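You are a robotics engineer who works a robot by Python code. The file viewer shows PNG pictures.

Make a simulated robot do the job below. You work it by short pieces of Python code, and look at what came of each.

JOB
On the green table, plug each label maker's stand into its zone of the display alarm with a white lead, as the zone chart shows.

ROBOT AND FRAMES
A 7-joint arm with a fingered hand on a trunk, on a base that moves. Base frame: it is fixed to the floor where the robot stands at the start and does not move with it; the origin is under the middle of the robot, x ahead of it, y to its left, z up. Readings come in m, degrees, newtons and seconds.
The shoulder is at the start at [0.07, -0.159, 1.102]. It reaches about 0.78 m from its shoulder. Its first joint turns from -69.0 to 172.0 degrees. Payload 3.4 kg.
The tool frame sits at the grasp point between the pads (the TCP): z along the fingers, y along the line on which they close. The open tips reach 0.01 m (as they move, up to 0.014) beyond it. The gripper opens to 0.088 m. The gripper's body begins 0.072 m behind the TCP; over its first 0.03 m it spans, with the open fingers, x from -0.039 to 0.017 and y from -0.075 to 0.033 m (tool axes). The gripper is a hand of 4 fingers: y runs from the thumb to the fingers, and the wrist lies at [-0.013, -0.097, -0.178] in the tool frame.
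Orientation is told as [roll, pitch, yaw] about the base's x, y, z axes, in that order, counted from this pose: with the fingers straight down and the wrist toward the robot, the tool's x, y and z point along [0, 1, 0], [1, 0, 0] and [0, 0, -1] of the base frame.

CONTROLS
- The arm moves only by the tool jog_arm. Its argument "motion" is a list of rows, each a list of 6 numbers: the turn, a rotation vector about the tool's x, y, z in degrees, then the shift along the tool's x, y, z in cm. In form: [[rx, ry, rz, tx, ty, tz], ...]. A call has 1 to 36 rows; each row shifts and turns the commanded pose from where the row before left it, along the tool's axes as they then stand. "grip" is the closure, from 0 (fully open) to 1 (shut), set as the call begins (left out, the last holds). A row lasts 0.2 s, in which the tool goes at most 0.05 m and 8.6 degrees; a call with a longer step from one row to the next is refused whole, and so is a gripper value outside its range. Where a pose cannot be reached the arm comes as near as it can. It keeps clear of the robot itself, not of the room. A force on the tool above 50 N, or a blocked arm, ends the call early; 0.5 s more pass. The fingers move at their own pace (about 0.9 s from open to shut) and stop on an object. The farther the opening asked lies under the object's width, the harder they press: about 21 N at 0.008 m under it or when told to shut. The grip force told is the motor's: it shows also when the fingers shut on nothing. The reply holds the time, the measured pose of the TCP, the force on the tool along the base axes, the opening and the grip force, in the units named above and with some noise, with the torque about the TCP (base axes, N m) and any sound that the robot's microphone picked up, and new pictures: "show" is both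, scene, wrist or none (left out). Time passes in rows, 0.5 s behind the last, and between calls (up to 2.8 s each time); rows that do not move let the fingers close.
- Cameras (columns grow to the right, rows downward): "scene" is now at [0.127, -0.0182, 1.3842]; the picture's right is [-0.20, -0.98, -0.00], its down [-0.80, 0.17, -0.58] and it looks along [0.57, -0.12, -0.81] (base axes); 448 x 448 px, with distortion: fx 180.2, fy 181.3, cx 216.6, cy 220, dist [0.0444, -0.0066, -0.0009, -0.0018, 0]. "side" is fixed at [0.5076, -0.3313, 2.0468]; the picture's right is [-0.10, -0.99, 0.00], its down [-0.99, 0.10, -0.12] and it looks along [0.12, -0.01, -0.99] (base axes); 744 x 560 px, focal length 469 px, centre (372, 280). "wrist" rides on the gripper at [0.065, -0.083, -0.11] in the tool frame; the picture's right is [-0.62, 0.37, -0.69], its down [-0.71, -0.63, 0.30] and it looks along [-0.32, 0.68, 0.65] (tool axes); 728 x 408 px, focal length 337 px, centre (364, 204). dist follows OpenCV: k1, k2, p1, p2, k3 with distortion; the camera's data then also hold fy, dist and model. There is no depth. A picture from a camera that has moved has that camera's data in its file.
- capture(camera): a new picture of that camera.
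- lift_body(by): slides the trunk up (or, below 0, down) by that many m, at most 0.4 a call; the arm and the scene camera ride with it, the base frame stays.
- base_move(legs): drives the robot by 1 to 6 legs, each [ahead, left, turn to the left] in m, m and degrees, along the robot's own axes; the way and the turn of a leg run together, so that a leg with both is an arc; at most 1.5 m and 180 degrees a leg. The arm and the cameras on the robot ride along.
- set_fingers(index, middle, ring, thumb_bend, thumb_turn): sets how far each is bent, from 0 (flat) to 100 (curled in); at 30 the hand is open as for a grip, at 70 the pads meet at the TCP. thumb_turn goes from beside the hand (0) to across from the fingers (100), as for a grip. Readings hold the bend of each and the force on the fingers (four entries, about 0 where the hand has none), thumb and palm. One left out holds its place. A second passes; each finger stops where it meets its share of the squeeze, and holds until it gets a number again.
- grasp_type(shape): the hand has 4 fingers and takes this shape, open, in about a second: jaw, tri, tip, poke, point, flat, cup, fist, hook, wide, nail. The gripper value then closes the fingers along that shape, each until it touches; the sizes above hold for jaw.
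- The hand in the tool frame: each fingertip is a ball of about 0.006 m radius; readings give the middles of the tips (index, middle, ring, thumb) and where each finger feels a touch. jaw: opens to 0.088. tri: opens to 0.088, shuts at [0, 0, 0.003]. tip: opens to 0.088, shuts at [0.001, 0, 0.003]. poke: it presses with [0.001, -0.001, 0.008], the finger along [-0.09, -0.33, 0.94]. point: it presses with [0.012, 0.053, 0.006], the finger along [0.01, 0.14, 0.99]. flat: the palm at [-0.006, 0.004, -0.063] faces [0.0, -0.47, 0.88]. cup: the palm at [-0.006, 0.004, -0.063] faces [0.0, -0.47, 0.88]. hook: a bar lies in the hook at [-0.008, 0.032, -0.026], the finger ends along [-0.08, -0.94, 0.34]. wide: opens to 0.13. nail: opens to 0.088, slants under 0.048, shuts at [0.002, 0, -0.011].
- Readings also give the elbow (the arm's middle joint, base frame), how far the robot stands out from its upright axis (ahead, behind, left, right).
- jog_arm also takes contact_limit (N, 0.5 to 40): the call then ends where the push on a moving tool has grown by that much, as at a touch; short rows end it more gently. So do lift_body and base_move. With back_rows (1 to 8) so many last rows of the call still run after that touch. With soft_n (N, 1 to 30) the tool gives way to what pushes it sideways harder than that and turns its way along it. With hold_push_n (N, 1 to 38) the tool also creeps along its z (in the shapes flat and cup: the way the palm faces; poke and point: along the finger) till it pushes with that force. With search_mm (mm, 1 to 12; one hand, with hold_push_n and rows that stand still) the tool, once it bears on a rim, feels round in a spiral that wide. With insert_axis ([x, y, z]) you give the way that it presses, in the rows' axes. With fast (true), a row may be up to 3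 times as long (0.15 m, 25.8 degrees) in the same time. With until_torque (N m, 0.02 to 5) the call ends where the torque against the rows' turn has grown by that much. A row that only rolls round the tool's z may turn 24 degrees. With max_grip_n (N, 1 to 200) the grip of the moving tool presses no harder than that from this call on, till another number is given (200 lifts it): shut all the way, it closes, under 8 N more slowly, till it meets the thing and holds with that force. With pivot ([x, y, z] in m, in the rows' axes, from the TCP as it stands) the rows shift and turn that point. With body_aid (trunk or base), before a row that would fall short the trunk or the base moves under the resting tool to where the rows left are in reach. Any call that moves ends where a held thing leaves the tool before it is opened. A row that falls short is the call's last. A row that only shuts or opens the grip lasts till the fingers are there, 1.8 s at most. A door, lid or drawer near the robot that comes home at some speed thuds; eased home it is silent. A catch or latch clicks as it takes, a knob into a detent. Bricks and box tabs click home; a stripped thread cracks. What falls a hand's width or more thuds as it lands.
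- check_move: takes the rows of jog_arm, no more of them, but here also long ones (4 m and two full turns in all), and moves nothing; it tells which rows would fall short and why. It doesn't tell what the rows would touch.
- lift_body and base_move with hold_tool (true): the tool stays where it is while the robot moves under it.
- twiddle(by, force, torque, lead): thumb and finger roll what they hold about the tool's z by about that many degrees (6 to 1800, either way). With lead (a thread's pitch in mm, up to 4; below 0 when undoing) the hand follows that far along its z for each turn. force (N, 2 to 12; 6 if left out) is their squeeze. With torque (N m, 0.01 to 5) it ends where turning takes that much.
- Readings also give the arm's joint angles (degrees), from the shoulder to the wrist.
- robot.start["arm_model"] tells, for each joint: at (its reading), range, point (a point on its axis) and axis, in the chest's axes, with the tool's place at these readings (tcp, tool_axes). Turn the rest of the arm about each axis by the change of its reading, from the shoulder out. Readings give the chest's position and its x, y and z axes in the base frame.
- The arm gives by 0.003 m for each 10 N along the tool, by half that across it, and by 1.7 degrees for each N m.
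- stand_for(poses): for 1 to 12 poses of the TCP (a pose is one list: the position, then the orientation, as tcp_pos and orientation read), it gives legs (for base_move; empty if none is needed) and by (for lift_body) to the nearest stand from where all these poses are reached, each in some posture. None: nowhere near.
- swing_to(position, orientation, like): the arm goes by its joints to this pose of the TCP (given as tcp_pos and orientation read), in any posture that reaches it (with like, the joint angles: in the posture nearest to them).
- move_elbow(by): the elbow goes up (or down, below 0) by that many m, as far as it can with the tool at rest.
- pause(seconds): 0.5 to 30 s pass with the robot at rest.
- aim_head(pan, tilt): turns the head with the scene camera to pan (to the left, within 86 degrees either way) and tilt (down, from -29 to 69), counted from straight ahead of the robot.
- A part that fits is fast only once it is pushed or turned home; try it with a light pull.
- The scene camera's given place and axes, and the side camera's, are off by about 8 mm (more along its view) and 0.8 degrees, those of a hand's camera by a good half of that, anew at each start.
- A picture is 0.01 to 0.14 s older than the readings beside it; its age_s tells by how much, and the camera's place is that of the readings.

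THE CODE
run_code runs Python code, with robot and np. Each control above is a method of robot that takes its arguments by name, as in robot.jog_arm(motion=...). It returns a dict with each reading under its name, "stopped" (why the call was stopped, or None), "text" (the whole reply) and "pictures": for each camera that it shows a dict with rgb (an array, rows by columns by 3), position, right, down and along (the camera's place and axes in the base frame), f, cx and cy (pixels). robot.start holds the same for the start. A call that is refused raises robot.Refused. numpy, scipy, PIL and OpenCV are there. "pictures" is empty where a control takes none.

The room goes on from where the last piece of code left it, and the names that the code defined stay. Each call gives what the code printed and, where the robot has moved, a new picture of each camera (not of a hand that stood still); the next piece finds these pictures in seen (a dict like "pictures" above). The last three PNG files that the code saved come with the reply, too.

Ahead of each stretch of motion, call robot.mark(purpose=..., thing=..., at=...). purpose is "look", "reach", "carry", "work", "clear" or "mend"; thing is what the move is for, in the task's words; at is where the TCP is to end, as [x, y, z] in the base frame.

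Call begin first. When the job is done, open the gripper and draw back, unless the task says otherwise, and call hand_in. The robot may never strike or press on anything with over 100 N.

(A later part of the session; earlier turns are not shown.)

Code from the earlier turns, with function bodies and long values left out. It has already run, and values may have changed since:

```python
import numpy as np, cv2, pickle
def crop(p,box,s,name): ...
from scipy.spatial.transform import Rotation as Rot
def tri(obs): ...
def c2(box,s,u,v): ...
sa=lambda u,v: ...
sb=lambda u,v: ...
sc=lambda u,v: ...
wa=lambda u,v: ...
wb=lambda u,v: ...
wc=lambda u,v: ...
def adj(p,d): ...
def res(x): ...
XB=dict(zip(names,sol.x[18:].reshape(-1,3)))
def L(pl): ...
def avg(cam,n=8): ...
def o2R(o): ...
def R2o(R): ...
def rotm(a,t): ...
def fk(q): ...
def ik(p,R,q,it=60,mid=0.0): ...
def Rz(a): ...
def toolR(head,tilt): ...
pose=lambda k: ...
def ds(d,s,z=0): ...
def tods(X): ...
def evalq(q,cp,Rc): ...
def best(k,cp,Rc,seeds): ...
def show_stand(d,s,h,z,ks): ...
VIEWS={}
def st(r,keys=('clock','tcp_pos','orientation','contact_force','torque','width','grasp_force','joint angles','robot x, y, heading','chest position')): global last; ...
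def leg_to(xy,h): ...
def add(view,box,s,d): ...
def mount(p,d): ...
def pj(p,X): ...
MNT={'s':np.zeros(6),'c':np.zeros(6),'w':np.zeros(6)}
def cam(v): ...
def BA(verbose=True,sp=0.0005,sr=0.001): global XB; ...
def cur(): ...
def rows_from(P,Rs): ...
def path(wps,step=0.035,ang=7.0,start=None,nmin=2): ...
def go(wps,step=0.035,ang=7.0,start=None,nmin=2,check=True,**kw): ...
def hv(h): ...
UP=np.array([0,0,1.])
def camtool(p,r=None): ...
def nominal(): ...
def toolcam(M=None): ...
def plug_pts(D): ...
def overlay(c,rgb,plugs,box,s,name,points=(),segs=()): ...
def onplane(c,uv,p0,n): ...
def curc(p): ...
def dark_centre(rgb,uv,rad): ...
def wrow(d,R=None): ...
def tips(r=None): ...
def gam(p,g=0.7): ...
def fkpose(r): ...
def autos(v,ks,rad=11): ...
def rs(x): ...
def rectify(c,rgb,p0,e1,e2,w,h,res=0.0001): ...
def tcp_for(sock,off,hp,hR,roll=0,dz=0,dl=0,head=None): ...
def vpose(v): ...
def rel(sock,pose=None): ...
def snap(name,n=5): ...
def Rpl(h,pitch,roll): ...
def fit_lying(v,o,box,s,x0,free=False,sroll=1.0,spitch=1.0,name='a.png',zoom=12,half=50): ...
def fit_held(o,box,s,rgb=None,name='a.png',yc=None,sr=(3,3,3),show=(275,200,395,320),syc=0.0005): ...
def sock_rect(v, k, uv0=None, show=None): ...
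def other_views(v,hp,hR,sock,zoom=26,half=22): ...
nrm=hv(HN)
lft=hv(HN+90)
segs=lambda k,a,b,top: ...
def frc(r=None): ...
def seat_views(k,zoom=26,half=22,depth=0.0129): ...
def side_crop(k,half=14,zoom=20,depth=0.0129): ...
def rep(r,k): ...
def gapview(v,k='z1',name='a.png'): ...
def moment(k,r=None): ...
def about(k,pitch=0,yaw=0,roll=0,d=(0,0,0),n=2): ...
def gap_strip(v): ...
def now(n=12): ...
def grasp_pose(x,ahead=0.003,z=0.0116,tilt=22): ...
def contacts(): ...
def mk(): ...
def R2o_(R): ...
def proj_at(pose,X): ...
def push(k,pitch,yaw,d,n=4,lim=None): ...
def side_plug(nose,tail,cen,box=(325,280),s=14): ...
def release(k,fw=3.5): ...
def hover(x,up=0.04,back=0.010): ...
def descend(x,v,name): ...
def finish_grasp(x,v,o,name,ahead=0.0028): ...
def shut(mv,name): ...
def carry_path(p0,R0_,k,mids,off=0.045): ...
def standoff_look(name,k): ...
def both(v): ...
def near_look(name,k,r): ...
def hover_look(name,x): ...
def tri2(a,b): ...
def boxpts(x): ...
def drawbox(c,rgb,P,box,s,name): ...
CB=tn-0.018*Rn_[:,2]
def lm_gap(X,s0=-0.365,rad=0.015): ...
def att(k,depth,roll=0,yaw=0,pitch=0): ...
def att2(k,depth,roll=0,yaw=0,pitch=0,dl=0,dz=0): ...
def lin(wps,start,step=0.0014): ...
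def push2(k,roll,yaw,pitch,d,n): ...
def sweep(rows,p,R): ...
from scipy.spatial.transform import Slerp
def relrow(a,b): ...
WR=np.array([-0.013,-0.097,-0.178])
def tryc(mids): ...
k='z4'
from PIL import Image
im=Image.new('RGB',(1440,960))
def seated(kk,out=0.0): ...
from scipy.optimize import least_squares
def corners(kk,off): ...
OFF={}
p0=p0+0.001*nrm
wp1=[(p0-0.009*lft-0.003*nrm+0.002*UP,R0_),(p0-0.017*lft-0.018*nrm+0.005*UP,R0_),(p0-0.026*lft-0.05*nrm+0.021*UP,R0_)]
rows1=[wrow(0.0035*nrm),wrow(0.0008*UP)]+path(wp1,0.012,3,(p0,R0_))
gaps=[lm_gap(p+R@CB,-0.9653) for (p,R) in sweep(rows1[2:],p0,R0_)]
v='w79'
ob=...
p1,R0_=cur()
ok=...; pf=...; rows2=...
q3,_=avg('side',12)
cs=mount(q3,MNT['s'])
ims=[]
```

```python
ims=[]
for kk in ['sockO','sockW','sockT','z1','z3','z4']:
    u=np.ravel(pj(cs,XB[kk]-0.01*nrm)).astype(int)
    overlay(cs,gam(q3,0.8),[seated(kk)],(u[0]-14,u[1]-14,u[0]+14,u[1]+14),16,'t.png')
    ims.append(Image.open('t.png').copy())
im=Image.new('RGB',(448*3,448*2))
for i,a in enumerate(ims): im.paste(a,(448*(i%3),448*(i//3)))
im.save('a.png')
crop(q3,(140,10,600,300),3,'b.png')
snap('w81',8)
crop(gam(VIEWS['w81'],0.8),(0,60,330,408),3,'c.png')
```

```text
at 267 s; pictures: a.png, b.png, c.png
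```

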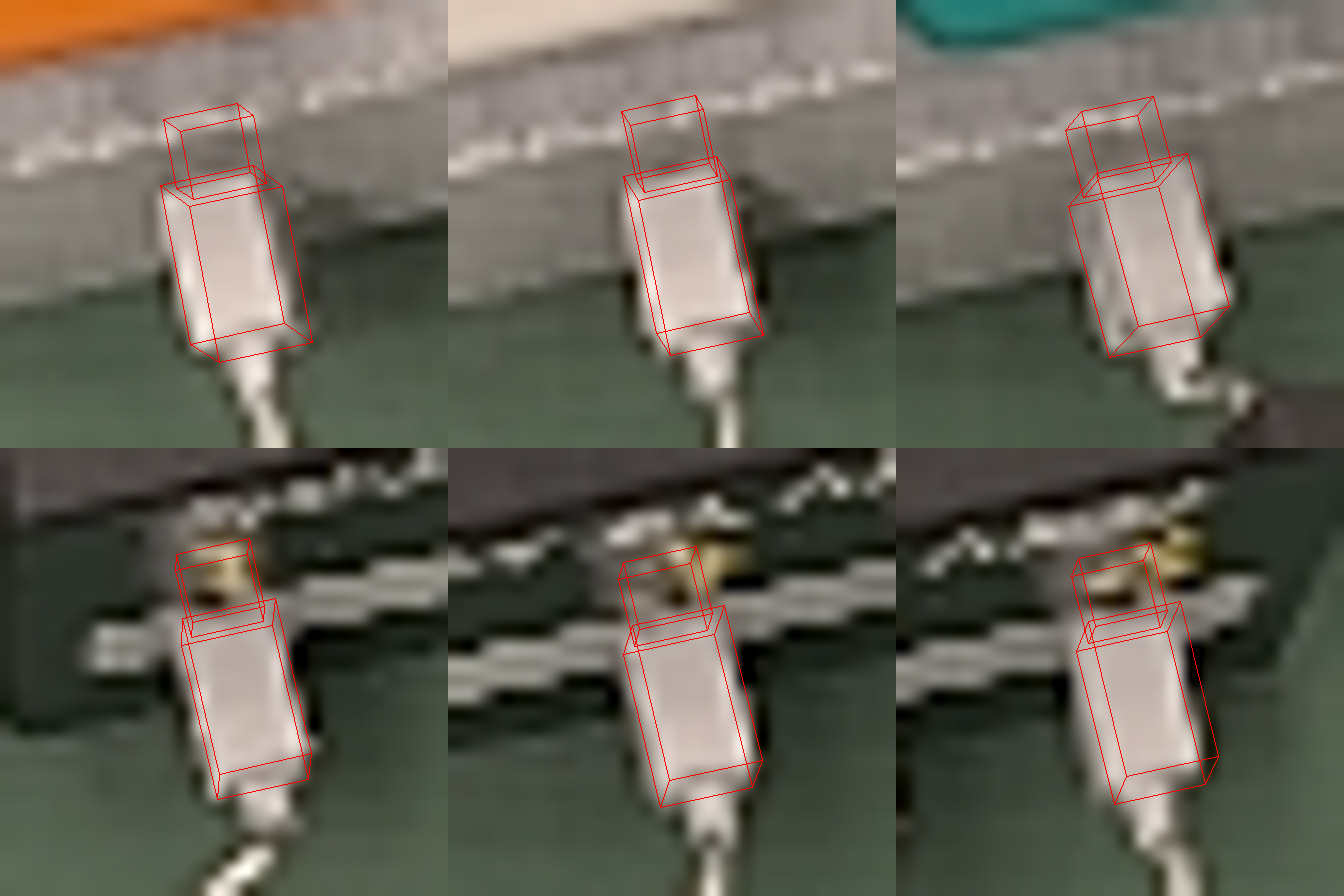

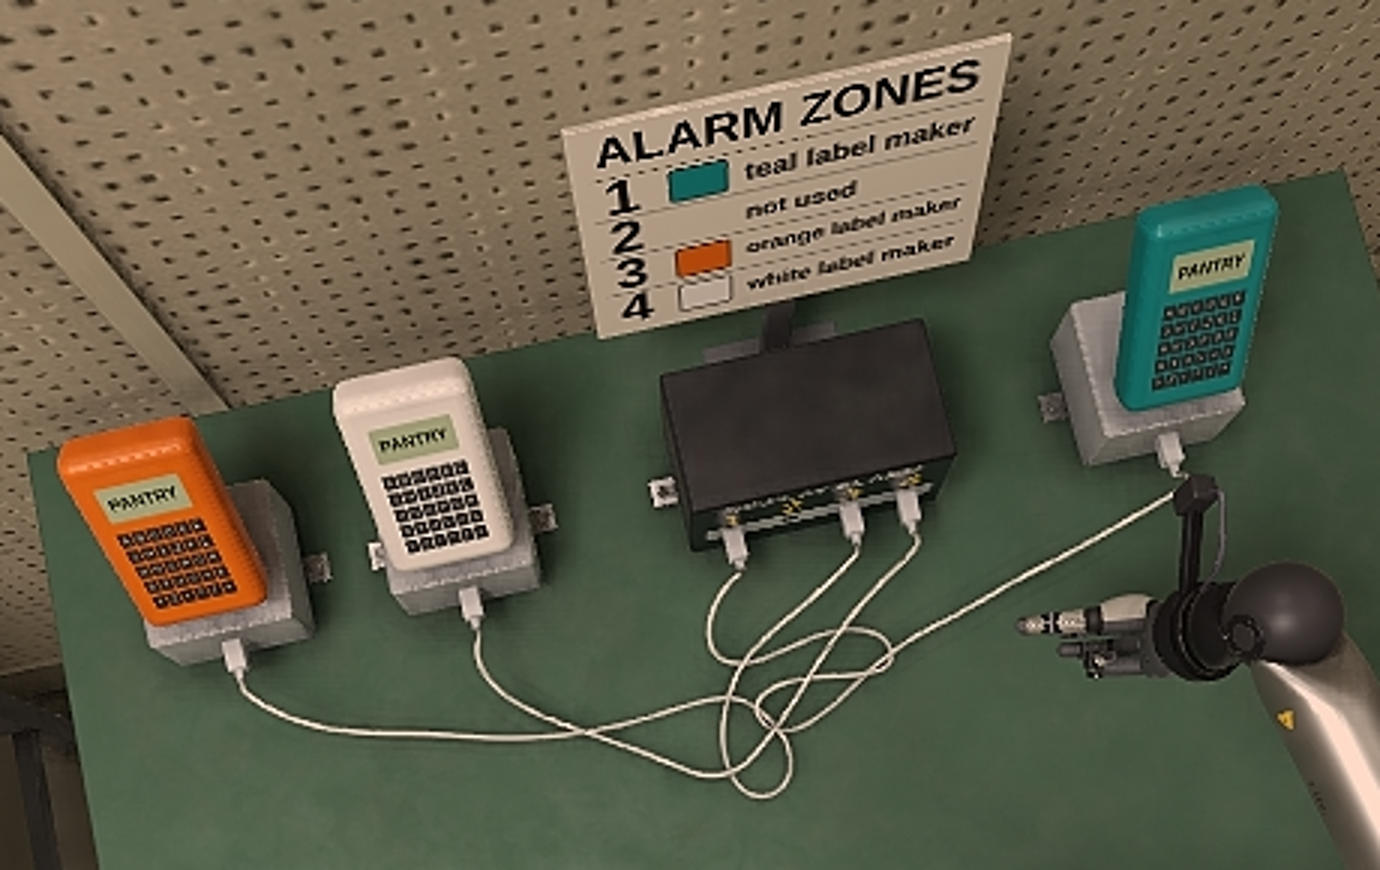

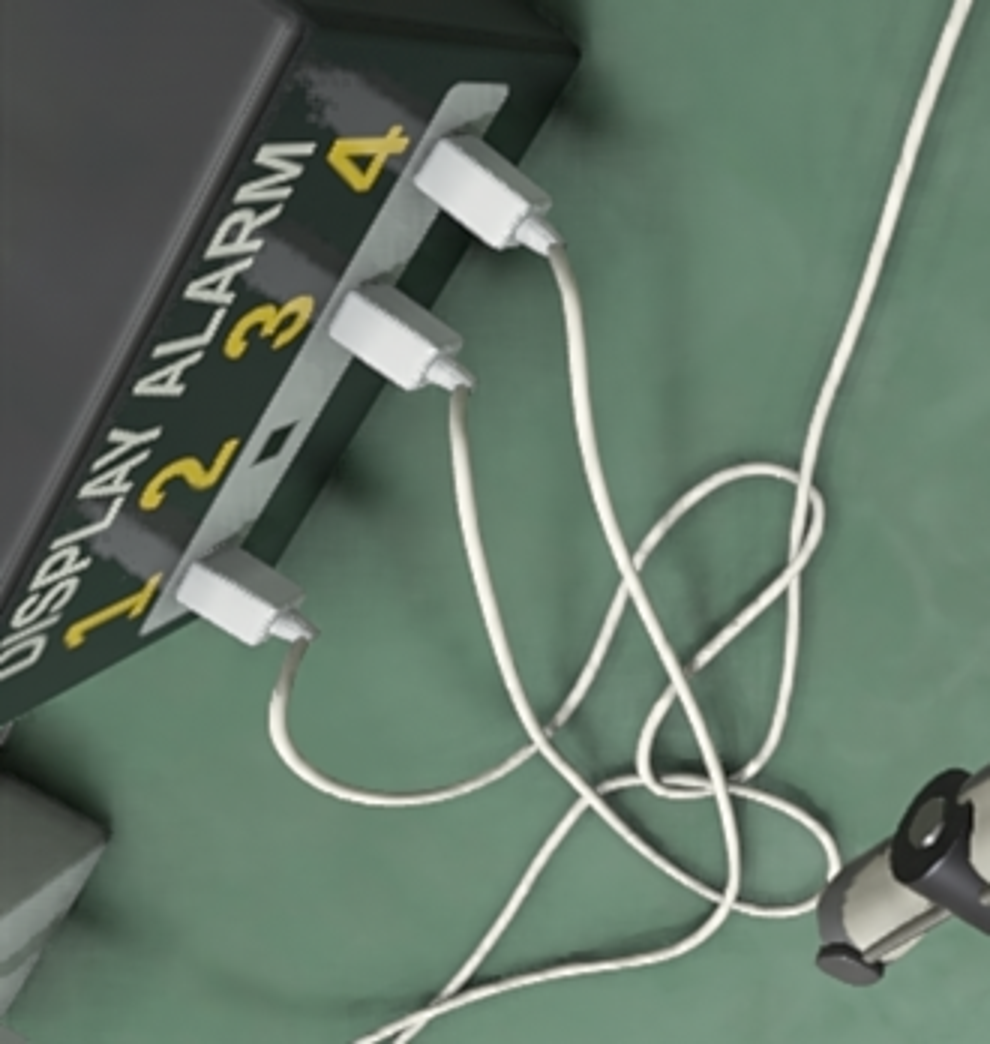

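Request:
hand_in()

```text
Handed in.
```

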